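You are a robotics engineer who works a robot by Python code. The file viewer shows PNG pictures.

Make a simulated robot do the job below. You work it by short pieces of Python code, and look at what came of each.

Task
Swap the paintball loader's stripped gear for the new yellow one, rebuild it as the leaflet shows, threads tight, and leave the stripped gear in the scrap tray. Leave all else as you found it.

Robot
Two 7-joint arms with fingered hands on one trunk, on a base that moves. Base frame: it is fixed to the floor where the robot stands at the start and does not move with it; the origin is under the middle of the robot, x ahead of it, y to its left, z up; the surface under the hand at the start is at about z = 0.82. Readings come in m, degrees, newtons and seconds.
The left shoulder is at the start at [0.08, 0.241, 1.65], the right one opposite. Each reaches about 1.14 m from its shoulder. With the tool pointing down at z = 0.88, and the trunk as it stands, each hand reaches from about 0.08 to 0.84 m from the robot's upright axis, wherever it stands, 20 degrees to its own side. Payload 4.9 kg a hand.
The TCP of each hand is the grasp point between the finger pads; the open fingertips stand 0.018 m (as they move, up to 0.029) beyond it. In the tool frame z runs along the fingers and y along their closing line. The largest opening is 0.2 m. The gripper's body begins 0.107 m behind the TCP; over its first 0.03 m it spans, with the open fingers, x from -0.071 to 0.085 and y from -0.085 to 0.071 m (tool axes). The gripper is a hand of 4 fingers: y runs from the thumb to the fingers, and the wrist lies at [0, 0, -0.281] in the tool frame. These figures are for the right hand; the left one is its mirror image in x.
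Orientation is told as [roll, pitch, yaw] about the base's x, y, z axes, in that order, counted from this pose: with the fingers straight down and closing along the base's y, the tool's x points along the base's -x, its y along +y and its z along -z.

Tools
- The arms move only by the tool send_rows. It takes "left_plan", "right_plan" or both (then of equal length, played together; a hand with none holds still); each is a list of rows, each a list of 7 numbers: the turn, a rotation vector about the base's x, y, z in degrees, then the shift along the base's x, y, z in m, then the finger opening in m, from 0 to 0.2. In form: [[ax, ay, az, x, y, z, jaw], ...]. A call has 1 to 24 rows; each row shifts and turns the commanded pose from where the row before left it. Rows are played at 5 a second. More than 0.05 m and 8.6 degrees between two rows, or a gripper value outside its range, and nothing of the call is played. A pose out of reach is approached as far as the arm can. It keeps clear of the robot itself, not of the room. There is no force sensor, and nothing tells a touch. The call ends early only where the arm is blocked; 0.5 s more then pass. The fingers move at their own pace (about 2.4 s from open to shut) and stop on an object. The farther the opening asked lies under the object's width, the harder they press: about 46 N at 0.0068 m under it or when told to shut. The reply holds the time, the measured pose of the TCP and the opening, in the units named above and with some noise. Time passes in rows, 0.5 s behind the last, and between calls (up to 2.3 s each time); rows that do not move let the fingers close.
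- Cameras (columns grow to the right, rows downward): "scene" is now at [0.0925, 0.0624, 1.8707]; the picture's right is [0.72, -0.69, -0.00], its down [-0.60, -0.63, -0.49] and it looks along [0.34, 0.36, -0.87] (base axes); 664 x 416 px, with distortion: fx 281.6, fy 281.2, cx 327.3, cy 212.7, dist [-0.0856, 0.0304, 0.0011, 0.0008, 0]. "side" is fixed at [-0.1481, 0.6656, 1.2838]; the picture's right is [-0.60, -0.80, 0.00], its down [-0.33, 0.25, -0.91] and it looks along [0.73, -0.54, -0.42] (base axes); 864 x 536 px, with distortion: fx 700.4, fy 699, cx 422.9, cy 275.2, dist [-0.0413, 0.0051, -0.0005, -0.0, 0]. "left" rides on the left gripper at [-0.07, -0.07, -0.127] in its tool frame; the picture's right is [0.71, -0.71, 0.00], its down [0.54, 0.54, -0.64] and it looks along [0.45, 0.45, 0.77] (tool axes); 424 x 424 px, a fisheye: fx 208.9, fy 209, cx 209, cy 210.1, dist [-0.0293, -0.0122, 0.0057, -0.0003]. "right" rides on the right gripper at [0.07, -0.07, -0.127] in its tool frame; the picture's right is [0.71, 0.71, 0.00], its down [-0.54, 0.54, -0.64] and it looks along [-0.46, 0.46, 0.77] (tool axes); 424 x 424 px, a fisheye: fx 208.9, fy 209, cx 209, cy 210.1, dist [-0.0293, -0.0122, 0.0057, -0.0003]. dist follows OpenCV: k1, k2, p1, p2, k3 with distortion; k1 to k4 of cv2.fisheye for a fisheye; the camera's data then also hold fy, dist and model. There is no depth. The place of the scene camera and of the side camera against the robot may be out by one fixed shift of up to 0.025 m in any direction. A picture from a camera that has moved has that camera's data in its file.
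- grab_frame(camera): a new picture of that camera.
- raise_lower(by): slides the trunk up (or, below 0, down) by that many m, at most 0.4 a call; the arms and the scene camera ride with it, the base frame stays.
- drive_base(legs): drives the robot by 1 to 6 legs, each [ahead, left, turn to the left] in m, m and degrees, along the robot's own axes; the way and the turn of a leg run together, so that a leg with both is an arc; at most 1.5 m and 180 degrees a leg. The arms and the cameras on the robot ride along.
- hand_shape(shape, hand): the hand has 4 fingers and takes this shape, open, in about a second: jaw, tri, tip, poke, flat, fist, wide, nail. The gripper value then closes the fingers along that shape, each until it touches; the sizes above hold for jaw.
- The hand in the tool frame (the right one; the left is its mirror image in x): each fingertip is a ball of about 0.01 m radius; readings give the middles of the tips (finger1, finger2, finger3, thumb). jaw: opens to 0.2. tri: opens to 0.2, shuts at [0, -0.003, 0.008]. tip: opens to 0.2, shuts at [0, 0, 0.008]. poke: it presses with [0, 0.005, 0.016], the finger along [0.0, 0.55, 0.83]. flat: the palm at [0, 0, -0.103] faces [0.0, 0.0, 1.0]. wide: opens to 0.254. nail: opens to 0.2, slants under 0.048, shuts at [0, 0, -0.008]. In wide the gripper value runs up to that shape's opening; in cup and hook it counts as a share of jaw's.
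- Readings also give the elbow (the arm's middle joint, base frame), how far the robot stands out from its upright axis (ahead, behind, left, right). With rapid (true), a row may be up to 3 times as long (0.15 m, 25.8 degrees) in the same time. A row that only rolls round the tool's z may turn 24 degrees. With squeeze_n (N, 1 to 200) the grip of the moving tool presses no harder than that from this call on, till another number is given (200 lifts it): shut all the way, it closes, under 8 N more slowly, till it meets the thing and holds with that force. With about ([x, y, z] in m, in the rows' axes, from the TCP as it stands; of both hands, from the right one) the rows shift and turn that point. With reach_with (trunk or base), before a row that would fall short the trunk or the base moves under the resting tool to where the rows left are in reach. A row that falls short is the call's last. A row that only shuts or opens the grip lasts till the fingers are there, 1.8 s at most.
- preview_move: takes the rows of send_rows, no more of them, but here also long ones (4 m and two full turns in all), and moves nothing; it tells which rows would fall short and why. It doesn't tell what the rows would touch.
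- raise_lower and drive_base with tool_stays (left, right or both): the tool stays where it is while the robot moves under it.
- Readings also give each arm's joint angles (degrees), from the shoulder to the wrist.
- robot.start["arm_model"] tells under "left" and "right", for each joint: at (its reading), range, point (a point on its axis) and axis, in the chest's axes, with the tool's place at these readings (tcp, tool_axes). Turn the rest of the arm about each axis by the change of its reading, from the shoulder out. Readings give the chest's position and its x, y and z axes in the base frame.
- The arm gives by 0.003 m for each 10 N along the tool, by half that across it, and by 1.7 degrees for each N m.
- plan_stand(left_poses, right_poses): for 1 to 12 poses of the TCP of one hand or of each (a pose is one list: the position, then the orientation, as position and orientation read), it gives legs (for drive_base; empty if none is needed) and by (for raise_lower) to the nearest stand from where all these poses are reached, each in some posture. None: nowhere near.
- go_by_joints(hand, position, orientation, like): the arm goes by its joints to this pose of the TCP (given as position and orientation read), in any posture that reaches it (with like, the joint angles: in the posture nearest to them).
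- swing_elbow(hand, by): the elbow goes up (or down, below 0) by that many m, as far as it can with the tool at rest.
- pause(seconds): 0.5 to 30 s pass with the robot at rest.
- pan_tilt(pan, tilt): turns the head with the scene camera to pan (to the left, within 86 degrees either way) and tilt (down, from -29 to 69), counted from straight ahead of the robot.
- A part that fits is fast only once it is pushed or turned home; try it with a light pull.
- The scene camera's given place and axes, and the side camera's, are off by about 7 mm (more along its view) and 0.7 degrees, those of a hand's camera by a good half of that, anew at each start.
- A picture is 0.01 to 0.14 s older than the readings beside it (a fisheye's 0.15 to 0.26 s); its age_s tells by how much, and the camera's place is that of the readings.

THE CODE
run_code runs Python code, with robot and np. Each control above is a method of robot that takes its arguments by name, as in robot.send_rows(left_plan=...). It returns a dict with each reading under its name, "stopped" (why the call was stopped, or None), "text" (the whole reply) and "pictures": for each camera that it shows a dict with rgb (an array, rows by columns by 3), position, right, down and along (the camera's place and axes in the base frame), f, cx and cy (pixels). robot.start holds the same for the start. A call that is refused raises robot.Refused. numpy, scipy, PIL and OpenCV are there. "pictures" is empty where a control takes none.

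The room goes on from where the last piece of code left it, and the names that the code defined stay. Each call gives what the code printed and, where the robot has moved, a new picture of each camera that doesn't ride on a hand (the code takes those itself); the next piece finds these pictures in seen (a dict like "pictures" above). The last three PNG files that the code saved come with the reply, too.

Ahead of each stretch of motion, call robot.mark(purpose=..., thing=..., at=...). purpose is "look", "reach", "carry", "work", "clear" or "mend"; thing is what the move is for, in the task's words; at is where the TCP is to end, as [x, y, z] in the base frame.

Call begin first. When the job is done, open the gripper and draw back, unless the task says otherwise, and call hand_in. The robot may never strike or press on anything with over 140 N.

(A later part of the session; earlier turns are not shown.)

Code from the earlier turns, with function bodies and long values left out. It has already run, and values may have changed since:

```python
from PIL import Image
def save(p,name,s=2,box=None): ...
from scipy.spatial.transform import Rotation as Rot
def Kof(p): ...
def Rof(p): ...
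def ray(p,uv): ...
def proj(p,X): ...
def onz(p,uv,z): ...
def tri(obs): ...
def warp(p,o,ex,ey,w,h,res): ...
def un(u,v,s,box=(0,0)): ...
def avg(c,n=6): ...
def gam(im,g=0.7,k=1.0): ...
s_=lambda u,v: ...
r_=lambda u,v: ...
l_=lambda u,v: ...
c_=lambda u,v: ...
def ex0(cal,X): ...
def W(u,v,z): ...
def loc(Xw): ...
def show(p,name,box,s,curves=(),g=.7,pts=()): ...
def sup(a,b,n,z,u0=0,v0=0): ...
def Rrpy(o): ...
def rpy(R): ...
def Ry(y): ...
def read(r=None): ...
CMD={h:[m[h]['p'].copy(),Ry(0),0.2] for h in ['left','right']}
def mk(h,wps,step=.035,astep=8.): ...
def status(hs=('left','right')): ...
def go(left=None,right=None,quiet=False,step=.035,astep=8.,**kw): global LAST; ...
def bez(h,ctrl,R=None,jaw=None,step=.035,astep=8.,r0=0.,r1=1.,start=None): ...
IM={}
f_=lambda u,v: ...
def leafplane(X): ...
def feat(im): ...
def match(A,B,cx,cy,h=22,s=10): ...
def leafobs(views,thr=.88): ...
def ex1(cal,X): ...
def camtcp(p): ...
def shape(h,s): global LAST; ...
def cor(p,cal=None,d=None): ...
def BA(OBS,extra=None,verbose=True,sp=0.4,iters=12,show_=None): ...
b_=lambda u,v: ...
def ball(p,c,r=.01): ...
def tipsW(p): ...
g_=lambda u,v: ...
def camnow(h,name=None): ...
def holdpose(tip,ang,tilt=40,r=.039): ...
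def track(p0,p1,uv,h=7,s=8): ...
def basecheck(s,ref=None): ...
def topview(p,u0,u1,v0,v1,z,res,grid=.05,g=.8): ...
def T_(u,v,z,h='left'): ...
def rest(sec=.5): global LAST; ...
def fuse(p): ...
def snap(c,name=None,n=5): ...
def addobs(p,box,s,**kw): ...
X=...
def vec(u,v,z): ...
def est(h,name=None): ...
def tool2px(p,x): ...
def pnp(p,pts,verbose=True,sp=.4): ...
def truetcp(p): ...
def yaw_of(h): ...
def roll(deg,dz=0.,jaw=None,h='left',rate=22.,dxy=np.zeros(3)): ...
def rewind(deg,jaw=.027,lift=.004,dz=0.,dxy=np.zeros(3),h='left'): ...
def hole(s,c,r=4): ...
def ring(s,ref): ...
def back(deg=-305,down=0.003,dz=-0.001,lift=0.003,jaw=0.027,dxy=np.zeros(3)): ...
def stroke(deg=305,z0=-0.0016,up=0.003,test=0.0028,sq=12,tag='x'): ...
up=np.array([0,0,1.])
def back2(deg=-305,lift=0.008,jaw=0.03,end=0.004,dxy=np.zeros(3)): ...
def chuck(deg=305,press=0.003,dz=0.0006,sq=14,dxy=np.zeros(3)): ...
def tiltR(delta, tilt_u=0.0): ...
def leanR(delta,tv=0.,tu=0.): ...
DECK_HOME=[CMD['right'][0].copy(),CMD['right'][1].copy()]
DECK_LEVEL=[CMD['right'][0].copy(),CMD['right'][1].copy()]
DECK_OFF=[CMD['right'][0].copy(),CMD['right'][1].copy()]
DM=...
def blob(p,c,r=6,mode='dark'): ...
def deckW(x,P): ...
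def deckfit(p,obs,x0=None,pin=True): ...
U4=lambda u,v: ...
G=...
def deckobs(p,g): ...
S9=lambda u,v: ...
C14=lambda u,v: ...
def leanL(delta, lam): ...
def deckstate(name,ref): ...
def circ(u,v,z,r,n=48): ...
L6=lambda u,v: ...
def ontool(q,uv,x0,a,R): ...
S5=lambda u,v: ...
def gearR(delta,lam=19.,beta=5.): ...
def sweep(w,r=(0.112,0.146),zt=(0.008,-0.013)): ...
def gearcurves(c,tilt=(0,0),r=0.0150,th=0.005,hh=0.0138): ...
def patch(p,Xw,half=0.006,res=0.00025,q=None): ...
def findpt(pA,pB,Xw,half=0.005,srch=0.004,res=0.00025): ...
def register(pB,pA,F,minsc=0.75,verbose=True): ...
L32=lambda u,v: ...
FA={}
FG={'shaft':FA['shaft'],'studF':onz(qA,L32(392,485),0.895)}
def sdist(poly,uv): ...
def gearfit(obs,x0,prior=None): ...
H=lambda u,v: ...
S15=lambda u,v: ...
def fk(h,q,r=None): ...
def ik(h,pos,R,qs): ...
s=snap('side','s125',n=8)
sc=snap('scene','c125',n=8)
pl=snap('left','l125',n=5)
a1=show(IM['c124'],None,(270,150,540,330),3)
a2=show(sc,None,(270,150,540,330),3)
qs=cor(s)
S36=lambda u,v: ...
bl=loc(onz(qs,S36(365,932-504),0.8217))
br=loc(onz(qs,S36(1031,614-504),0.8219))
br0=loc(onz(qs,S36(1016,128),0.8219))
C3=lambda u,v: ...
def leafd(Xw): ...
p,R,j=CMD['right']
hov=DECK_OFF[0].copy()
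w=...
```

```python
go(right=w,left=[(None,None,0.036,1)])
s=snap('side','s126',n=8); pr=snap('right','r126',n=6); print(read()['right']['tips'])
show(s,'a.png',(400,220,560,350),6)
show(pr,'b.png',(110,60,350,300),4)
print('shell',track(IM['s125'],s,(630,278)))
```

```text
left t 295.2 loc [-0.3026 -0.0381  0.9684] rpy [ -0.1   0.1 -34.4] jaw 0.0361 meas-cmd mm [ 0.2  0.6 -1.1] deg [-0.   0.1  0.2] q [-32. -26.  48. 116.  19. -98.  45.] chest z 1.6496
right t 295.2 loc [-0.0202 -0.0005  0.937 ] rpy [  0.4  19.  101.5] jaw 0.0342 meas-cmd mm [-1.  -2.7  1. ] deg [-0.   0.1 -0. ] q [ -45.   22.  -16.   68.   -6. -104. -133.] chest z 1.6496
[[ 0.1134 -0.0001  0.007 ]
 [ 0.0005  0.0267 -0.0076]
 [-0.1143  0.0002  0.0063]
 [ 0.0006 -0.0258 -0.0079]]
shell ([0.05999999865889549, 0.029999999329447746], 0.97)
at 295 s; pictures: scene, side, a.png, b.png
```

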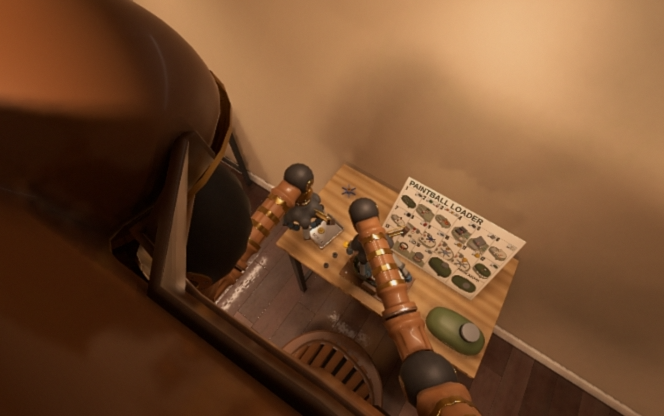

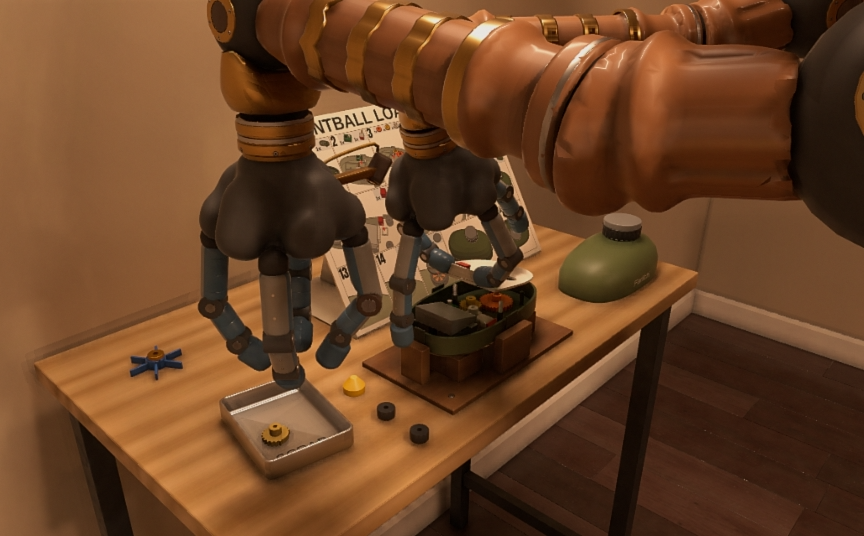

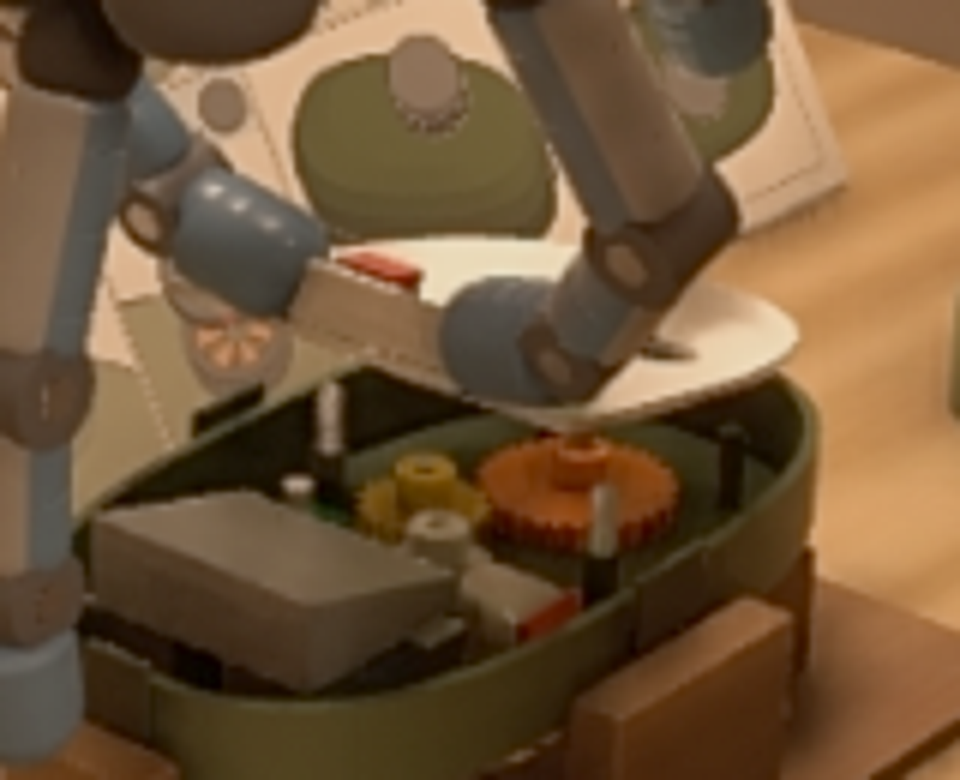

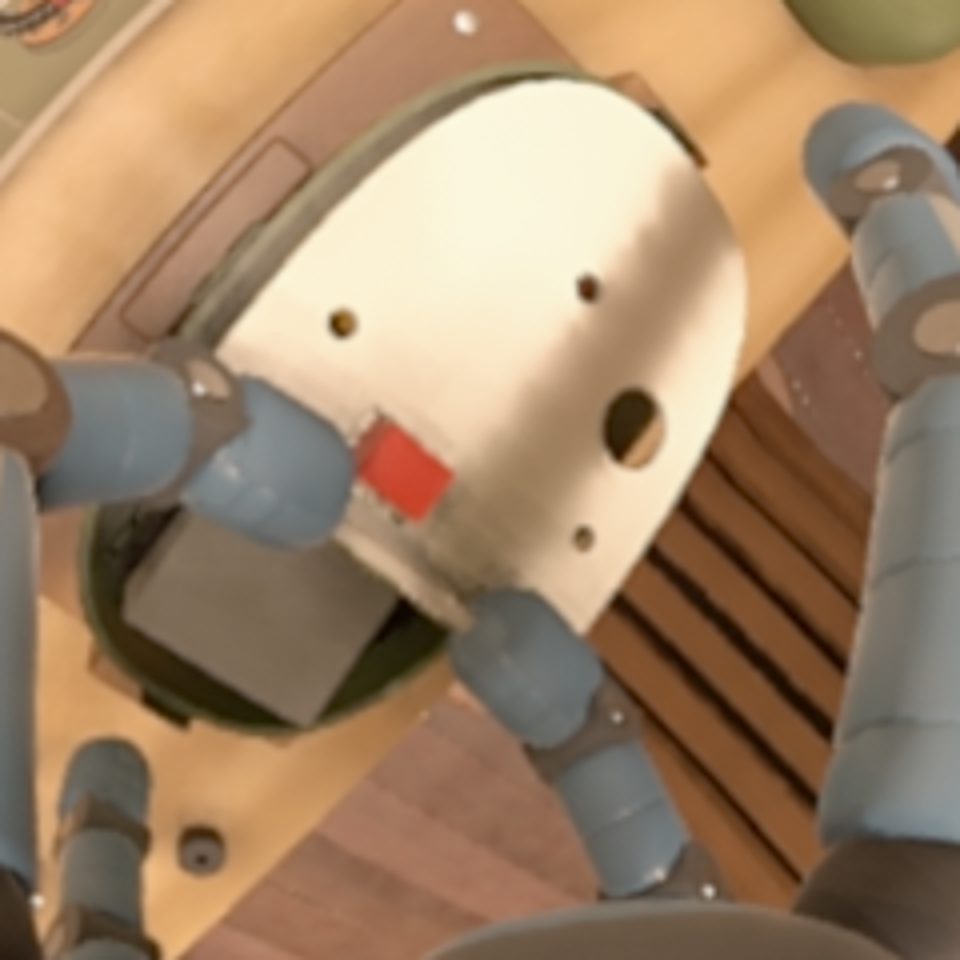

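```python
p=IM['r126']
g={k:np.array(un(*v,4,U4 if not callable(U4) else (0,0))) if not callable(U4) else np.array(U4(*v)) for k,v in dict(SB=(342,323),SF=(584,538),SH=(588,288),BH=(634,428),RED=(404,470)).items()}
print(g)
G['g']=g
x=deckstate('r126','g'); print(G['r126'])
for n in ['r100','r107','r125']:
    print(n,deckfit(IM[n],G[n])[0].round(4), IM[n].get('d'))
show(p,'a.png',(115,60,345,260),4,pts=[W(0.049,0.0009,0.912),W(0.0094,-0.0353,0.8995),W(0.008,0.0365,0.8995)])
show(IM['s126'],'b.png',(380,200,620,380),4)
```

```text
{'SB': array([195.125, 140.375]), 'SF': array([255.625, 194.125]), 'SH': array([256.625, 131.625]), 'BH': array([268.125, 166.625]), 'RED': array([210.625, 177.125])}
r126 t 295.2 deck pose [-0.0038 -0.0005  0.9284  0.3509 11.4565  1.617 ] rel [-149.5   -1.1  179.7] pin [-1.6 -0.9 -4.6] res 1.6
{'SB': array([195.0654, 140.5407]), 'SF': array([255.4366, 194.2034]), 'SH': array([256.631 , 131.7514]), 'BH': array([267.6529, 166.5004]), 'RED': array([210.3835, 177.6975])}
r100 [-0.0002  0.0003  0.889   0.769  -0.2947  1.2168] None
r107 [-0.0022 -0.      0.9219  0.1888  2.7045  0.6244] None
r125 [ 0.3245 -0.0197  0.9173 -1.232   2.258   1.2981] None
at 295 s; pictures: a.png, b.png
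```

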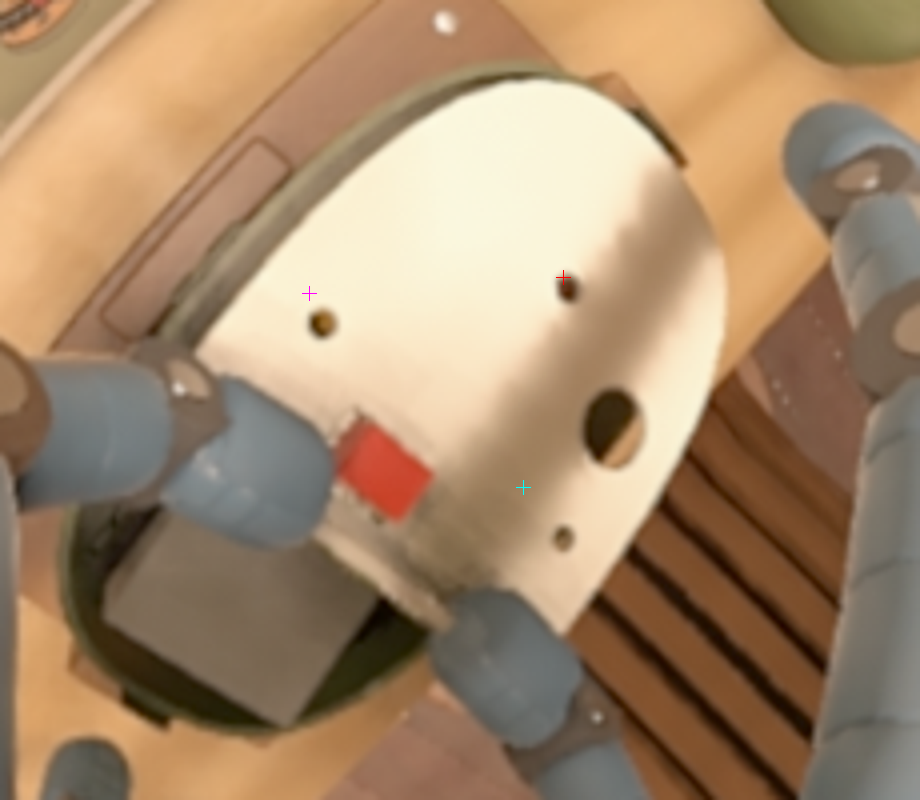

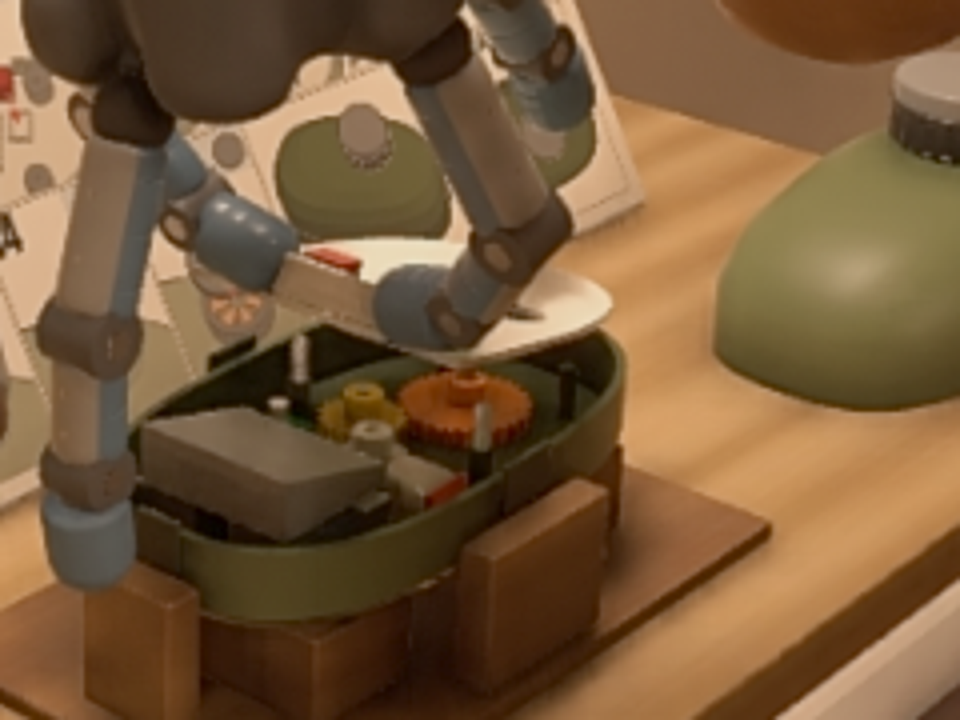

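```python
for n in ['r100','r101','r107','r108','r109','r110','r125','r126']:
    a,R=camtcp(IM[n]); x=deckfit(IM[n],G[n]); print(n,loc(a),'rd',loc(IM[n]['rd']['p']),'lean',Rot.from_matrix(R@leanR(91,0).T).as_rotvec(degrees=True).round(1),x[0].round(4),x[1].as_euler('yxz',degrees=True).round(1),'SH',loc(deckW(x[0],DM['SH'])[0]), 'tips',IM[n]['rd']['tips'].round(3).tolist())
print(loc(DECK_HOME[0]),loc(DECK_LEVEL[0]),loc(DECK_OFF[0]),loc(CMD['right'][0]))
print({k:loc(v) for k,v in FA.items()}); print({k:loc(v) for k,v in FG.items()})
print(loc(tipsW(IM['r126'])[0]),loc(tipsW(IM['r126'])[2]))
a=show(IM['r107'],None,(115,60,345,260),3); b=show(IM['r126'],None,(115,60,345,260),3)
Image.fromarray(np.hstack([a,b])).save('a.png')
```

```text
r100 [-0.0209 -0.0014  0.8921] rd [-0.0209 -0.001   0.8914] lean [-10.9  -2.1  -0.3] [-0.0002  0.0003  0.889   0.769  -0.2947  1.2168] [-169.2   -0.9  179.7] SH [0.0504 0.0014 0.8892] tips [[0.128, 0.0, 0.001], [0.001, 0.027, -0.009], [-0.127, -0.0, 0.0], [0.0, -0.028, -0.009]]
r101 [-0.0207 -0.0018  0.9005] rd [-0.0203 -0.0004  0.901 ] lean [-10.8  -2.   -0.2] [-0.0012 -0.0004  0.8953  0.4484  5.0424  1.1045] [-164.    -0.7  179.8] SH [0.0492 0.0006 0.8909] tips [[0.121, 0.0, 0.005], [0.001, 0.027, -0.009], [-0.116, -0.0, 0.006], [0.0, -0.028, -0.009]]
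r107 [-0.0209 -0.0012  0.9276] rd [-0.0212  0.      0.9276] lean [-18.9  -3.5   0. ] [-0.0022 -0.      0.9219  0.1888  2.7045  0.6244] [-158.1   -0.4 -179.5] SH [0.0484 0.0005 0.9195] tips [[0.112, -0.0, 0.008], [-0.0, 0.028, -0.008], [-0.113, -0.0, 0.008], [-0.0, -0.026, -0.009]]
r108 [ 0.3066 -0.023   0.9844] rd [ 0.3078 -0.0221  0.9838] lean [-20.8  -3.6   0.1] [ 0.3253 -0.0216  0.9778 -1.2463  3.7757  1.8371] [-155.1    0.3  179. ] SH [ 0.3758 -0.0201  0.9745] tips [[0.114, 0.0, 0.006], [0.001, 0.028, -0.008], [-0.114, 0.0, 0.007], [-0.0, -0.026, -0.009]]
r109 [ 0.3067 -0.0233  0.9849] rd [ 0.3079 -0.0225  0.9848] lean [-20.8  -3.7   0.1] [ 0.3236 -0.0222  0.9766 -1.7081 10.5825  1.1327] [-148.3    0.9  179.4] SH [ 0.3734 -0.0214  0.9672] tips [[0.116, -0.0, 0.006], [-0.0, 0.027, -0.008], [-0.116, 0.0, 0.006], [-0.0, -0.026, -0.009]]
r110 [ 0.306  -0.0207  0.9239] rd [ 0.307  -0.0194  0.9224] lean [-10.8  -1.9   0. ] [ 0.326  -0.0191  0.9177 -1.4629  3.0082  2.0002] [-166.     0.9  178.8] SH [ 0.3765 -0.0174  0.915 ] tips [[0.115, -0.0, 0.007], [0.001, 0.028, -0.008], [-0.113, 0.0, 0.007], [-0.0, -0.027, -0.008]]
r125 [ 0.3048 -0.021   0.9239] rd [ 0.3054 -0.0206  0.9233] lean [-10.9  -1.9   0.1] [ 0.3245 -0.0197  0.9173 -1.232   2.258   1.2981] [-166.7    0.8  179.5] SH [ 0.3751 -0.0186  0.9153] tips [[0.114, 0.0, 0.006], [0.0, 0.027, -0.008], [-0.115, 0.0, 0.008], [0.0, -0.027, -0.009]]
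r126 [-0.0207 -0.002   0.9372] rd [-0.0202 -0.0005  0.937 ] lean [-18.8  -3.3  -0. ] [-0.0038 -0.0005  0.9284  0.3509 11.4565  1.617 ] [-149.5   -1.1  179.7] SH [0.0458 0.001  0.9183] tips [[0.113, -0.0, 0.007], [0.0, 0.027, -0.008], [-0.114, 0.0, 0.006], [0.001, -0.026, -0.008]]
[-0.0227  0.001   0.8918] [-0.0227  0.001   0.9018] [-0.0227  0.001   0.9278] [-0.0227  0.001   0.936 ]
{'pin': array([0.0179, 0.0192, 0.8831]), 'white': array([-0.0004, -0.0004,  0.8818]), 'shaft': array([0.049 , 0.0009, 0.9121]), 'studF': array([ 0.0094, -0.0353,  0.8988])}
{'shaft': array([0.049 , 0.0009, 0.9121]), 'studF': array([ 0.0102, -0.0347,  0.895 ]), 'tab': array([-0.0411,  0.0282,  0.884 ]), 'pcb': array([-0.0253,  0.0386,  0.872 ]), 'cap': array([-0.0156, -0.0404,  0.878 ]), 'postB': array([0.0742, 0.027 , 0.88  ]), 'postbase': array([0.0061, 0.0365, 0.872 ]), 'ramp': array([-0.0738,  0.0241,  0.9046]), 'block': array([0.0302, 0.0677, 0.873 ]), 'plate': array([-0.1217,  0.0705,  0.825 ]), 'motor': array([-0.0225, -0.0196,  0.88  ]), 'rimL': array([0.0051, 0.0568, 0.888 ])}
[0.0888 0.0001 0.9677] [-0.1266 -0.0042  0.8939]
at 295 s; pictures: a.png
```

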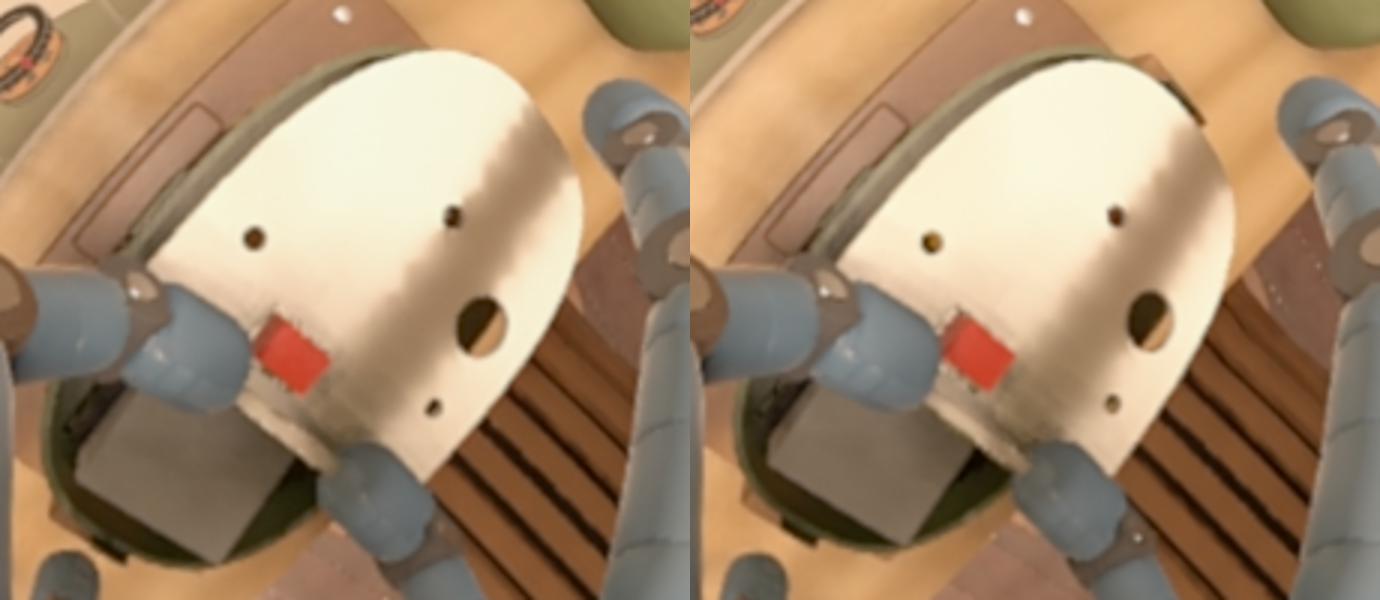

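```python
robot.mark(purpose='carry',thing='deck',at=list(map(float,DECK_HOME[0])))
p0,R0,j0=CMD['right']
go(right=[(p0+vec(0.0035,0.0003,-0.0005),R0,None,1),(p0+vec(0.0037,0.0003,-0.002),R0,None,1),(p0+vec(0.0037,0.0003,-0.005),R0,None,1),(p0+vec(0.0037,0.0003,-0.009),R0,None,1)],squeeze_n=40)
p=snap('right','r127'); s=snap('side','s127')
x=deckstate('r127','r126'); print('SH',loc(deckW(x,DM['SH'])[0]),'SF',loc(deckW(x,DM['SF'])[0]),'SB',loc(deckW(x,DM['SB'])[0]),'tcp',loc(camtcp(p)[0]))
show(p,'a.png',(165,90,315,220),6)
show(s,'b.png',(400,230,580,360),5)
basecheck(s,IM['s126'])
```

```text
right t 296.4 loc [-0.017   0.0002  0.9279] rpy [-21.3  33.6  95. ] jaw 0.0343 meas-cmd mm [-0.7 -2.2  0.9] deg [-16.5  14.2 100.4] q [ -44.   22.  -17.   66.   -6. -102. -133.] chest z 1.6496
r127 t 296.4 deck pose [ -0.0065   0.0123   0.9197 -13.1959   3.5877  50.75  ] rel [-150.    -1.   179.6] pin [-1.4 -1.1 -4.9] res 1.4
SH [0.0255 0.0508 0.9121] SF [ 0.0273 -0.0025  0.9245] SB [-0.0284  0.0414  0.912 ] tcp [-0.0174 -0.0012  0.9275]
base px shift: cover corner ([0.029999999329447746, 0.009999999776482582], 1.0) left cover corner ([1.1200000047683716, -0.1599999964237213], 0.85) tab ([-0.029999999329447746, -0.009999999776482582], 0.99)
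at 296 s; pictures: scene, side, a.png, b.png
```

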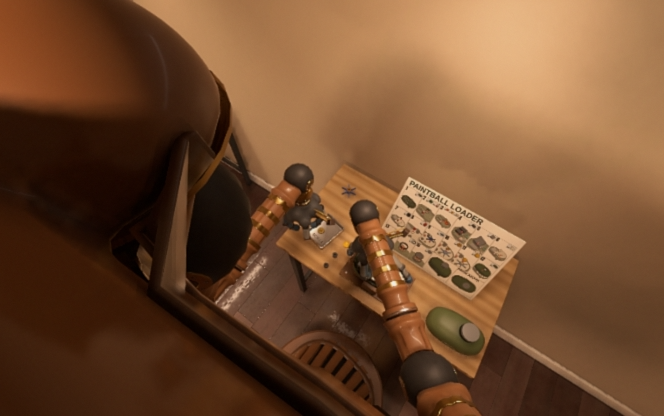

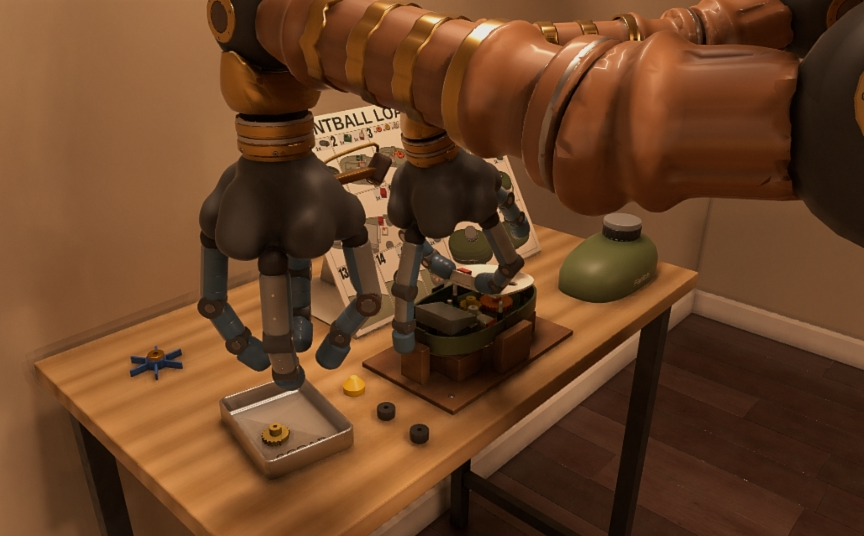

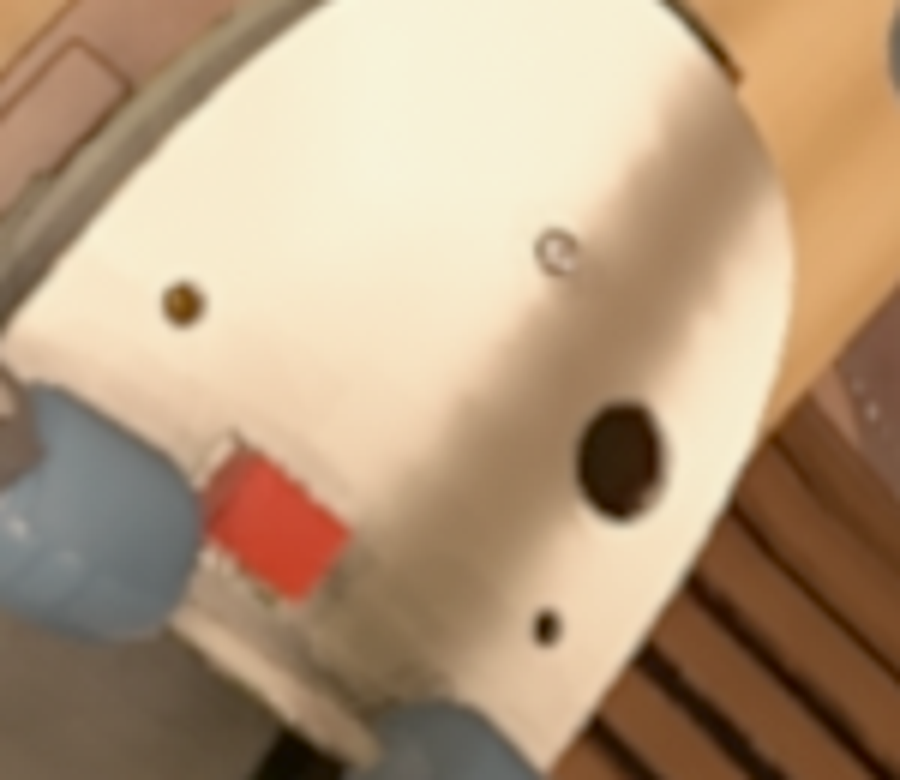

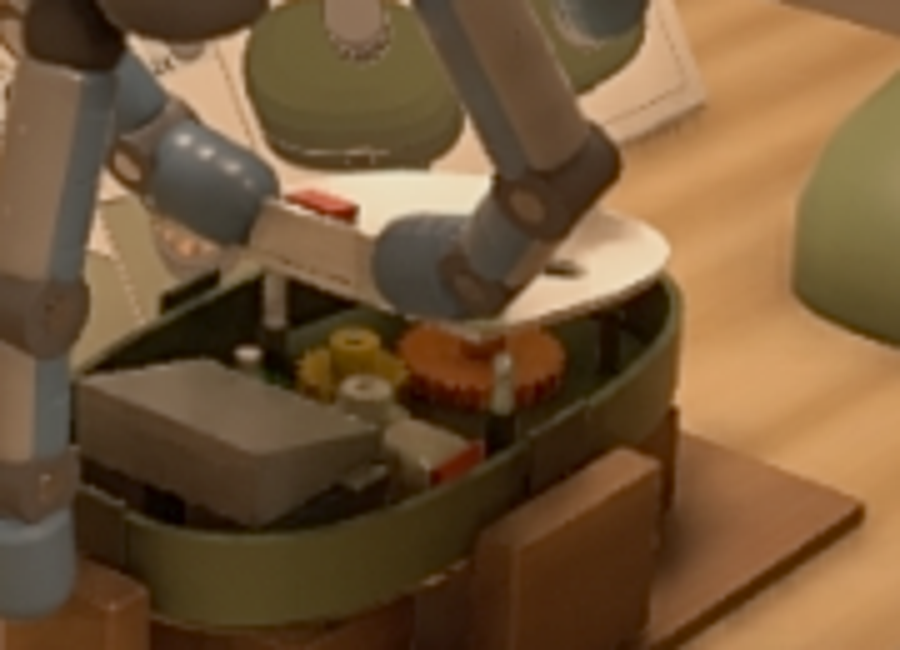

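```python
import types
used={}
for k,f in list(globals().items()):
    if isinstance(f,types.FunctionType) and f.__globals__ is globals():
        def names(c):
            s=set(c.co_names)
            for cc in c.co_consts:
                if isinstance(cc,types.CodeType): s|=names(cc)
            return s
        for nm in names(f.__code__):
            if nm in globals() and not isinstance(globals()[nm],(types.FunctionType,types.ModuleType)): used.setdefault(nm,[]).append(k)
print({k:v[:3] for k,v in used.items()})
R0=np.diag([-1.,1.,-1.])
status(['right'])
p=snap('right','r127')
x=deckstate('r127','r126'); print('SH',loc(deckW(x,DM['SH'])[0]),'SF',loc(deckW(x,DM['SF'])[0]),'SB',loc(deckW(x,DM['SB'])[0]),'tcp',loc(camtcp(p)[0]))
```

```text
{'T': ['Rof', 'ray', 'cor'], 'robot': ['avg', 'go', 'shape'], 'CAL': ['cor', 'BA'], 'Rot': ['cor', 'Rrpy', 'rpy'], 'IM': ['BA', 'basecheck', '_snap'], 'SIG': ['BA'], 'P0': ['BA'], 'V': ['W', 'loc', 'holdpose'], 'U': ['W', 'loc', 'holdpose'], 'O': ['W', 'loc'], 't': ['sup', 'ball'], 'R0': ['Rrpy', 'rpy'], 'LAST': ['read', 'go', 'shape'], 'CMD': ['mk', 'status', 'go'], 'RES': ['leafobs'], 'LP': ['leafobs'], 's8': ['b_'], 'l9': ['g_'], 'UP': ['holdpose'], 'OFF': ['T_'], 'LOG': ['_snap'], 'OBS': ['addobs'], 'x': ['pnp', 'deckfit', 'gearfit'], 'up': ['back2', 'chuck'], 'YAW': ['tiltR', 'leanR', 'leanL'], 'AX': ['deckW', 'deckfit', 'gearcurves'], 'DM': ['deckfit'], 'PIN0': ['deckfit'], 'G': ['deckstate'], 'AM': ['fk']}
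right t 296.4 loc [-0.017   0.0002  0.9279] rpy [  0.5  19.1 101.5] jaw 0.0343 meas-cmd mm [-0.7 -2.2  0.9] deg [-0.1  0.1 -0. ] q [ -44.   22.  -17.   66.   -6. -102. -133.] chest z 1.6496
r127 t 296.4 deck pose [-0.0004  0.0005  0.9191  0.1553 10.8347  1.6093] rel [-150.    -1.   179.6] pin [-1.4 -1.1 -4.9] res 1.4
SH [0.0493 0.0019 0.9096] SF [ 0.0098 -0.0352  0.9172] SB [0.0078 0.0368 0.9176] tcp [-0.0174 -0.0012  0.9275]
at 296 s; pictures: none, as the robot has not moved
```

```python
pc,Rc,jc=CMD['right']
go(right=[(pc+vec(0,0,-0.006),Rc,None,1),(pc+vec(0,0,-0.012),Rc,None,1),(pc+vec(0,0,-0.016),Rc,None,1),(pc+vec(-0.0003,0,-0.019),Rc,None,1)],squeeze_n=40)
p=snap('right','r128'); s=snap('side','s128')
show(p,'a.png',(150,75,330,235),5)
show(s,'b.png',(400,230,580,360),5)
basecheck(s,IM['s126'])
gg={k:v for k,v in G['r127'].items() if k in('BH','RED')}
o=deckobs(p,gg); print(o,G['r127'])
```

```text
right t 297.4 loc [-0.0186 -0.0012  0.9074] rpy [  0.4  18.9 101.3] jaw 0.0343 meas-cmd mm [-2.3 -1.1 -0.6] deg [ 0.1  0.1 -0.2] q [ -45.   22.  -17.   64.   -6.  -99. -132.] chest z 1.6496
base px shift: cover corner ([-0.019999999552965164, 0.09000000357627869], 0.99) left cover corner ([0.800000011920929, -0.18000000715255737], 0.73) tab ([0.029999999329447746, -0.15000000596046448], 0.93)
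{'BH': array([269.1316, 166.4357]), 'RED': array([210.3576, 177.8348])} {'SB': array([195.0933, 140.333 ]), 'SF': array([255.7625, 194.253 ]), 'SH': array([257.1484, 131.3489]), 'BH': array([268.1962, 166.5537]), 'RED': array([210.4027, 177.6794])}
at 297 s; pictures: scene, side, a.png, b.png
```

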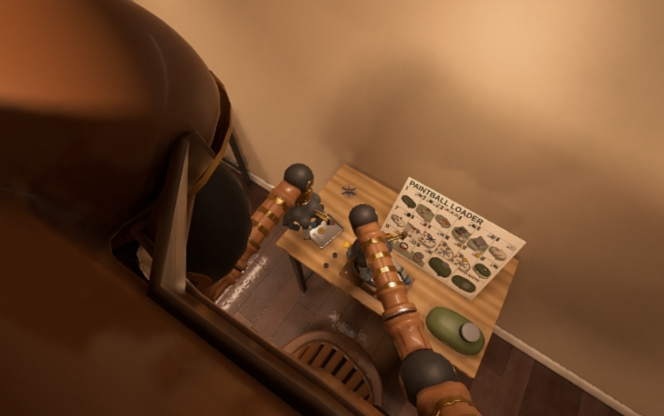

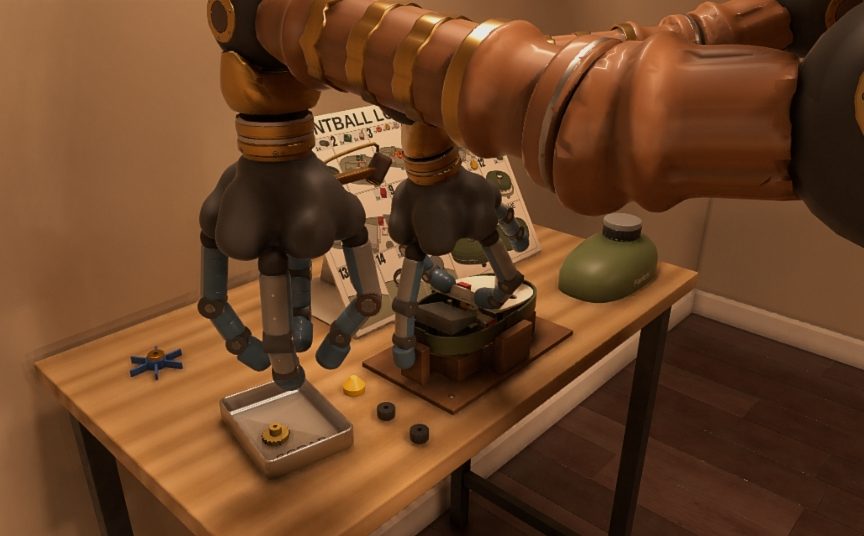

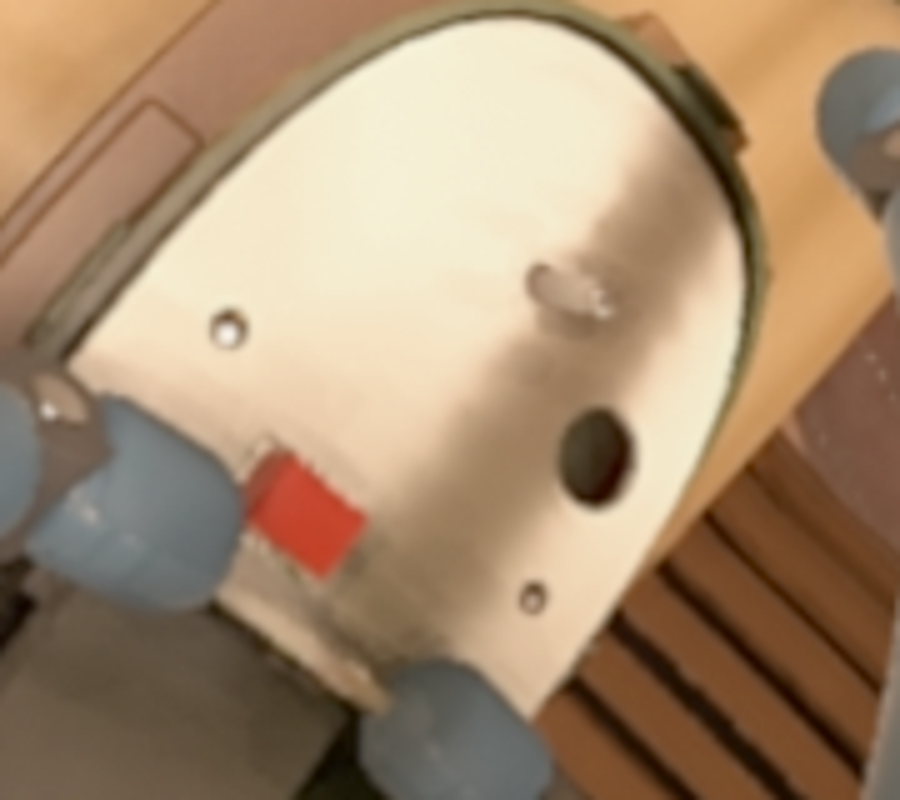

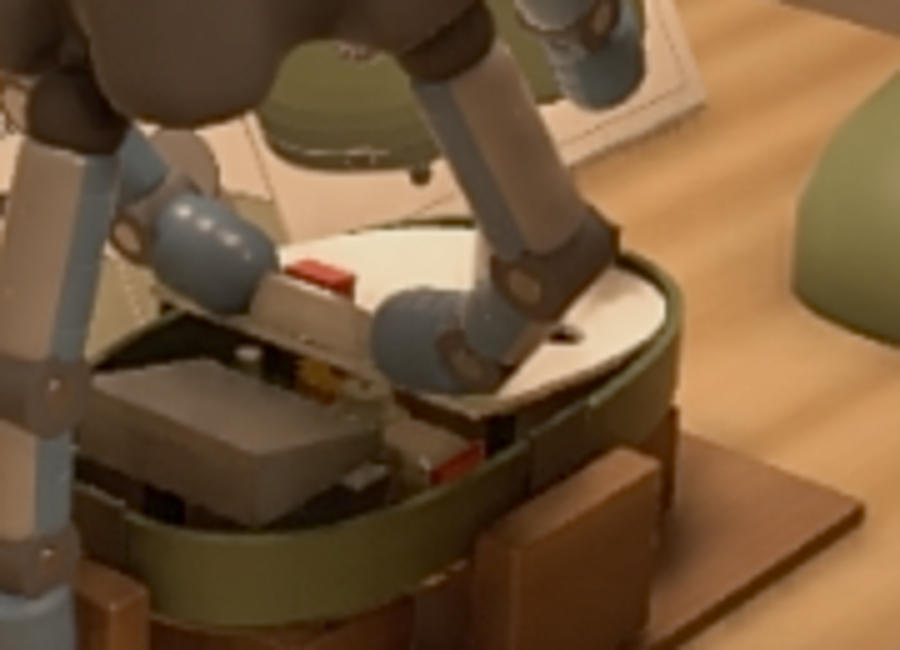

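```python
pc,Rc,jc=CMD['right']; print(loc(pc))
pe=W(-0.0218,0.0012,0.8920)
go(right=[(pc+(pe-pc)*a+vec(0.0003,0,0)*np.sin(np.pi*a),leanR(91,-19+7*a),None,1) for a in (0.2,0.45,0.7,0.9,1.0)],squeeze_n=40)
p=snap('right','r129'); s=snap('side','s129')
show(p,'a.png',(150,75,330,235),5)
show(s,'b.png',(400,230,580,360),5)
basecheck(s,IM['s126'])
gg={k:v for k,v in G['r100'].items() if k in('BH','RED')}
o=deckobs(p,gg); print(o,G['r100'])
a=show(IM['r100'],None,(130,70,330,260),3.4); b=show(p,None,(130,70,330,260),3.4)
Image.fromarray(np.hstack([a,b])).save('c.png')
```

```text
[-0.0193  0.0013  0.908 ]
right t 298.9 loc [-0.0198 -0.001   0.893 ] rpy [  0.4  12.  101.5] jaw 0.0346 meas-cmd mm [-1.8 -2.4  1. ] deg [-0.   0.2 -0. ] q [ -43.   20.  -15.   67.   -3.  -94. -134.] chest z 1.6496
base px shift: cover corner ([0.41999998688697815, -0.1599999964237213], 0.98) left cover corner ([1.1299999952316284, -0.4699999988079071], 0.75) tab ([0.23000000417232513, -0.029999999329447746], 0.81)
{'BH': array([282.2806, 169.0118]), 'RED': array([212.3173, 179.307 ])} {'SB': array([201.375, 138.125]), 'SF': array([264.625, 196.375]), 'SH': array([276.125, 131.625]), 'BH': array([282.875, 169.125]), 'RED': array([213.375, 179.125])}
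at 299 s; pictures: scene, side, a.png, b.png, c.png
```

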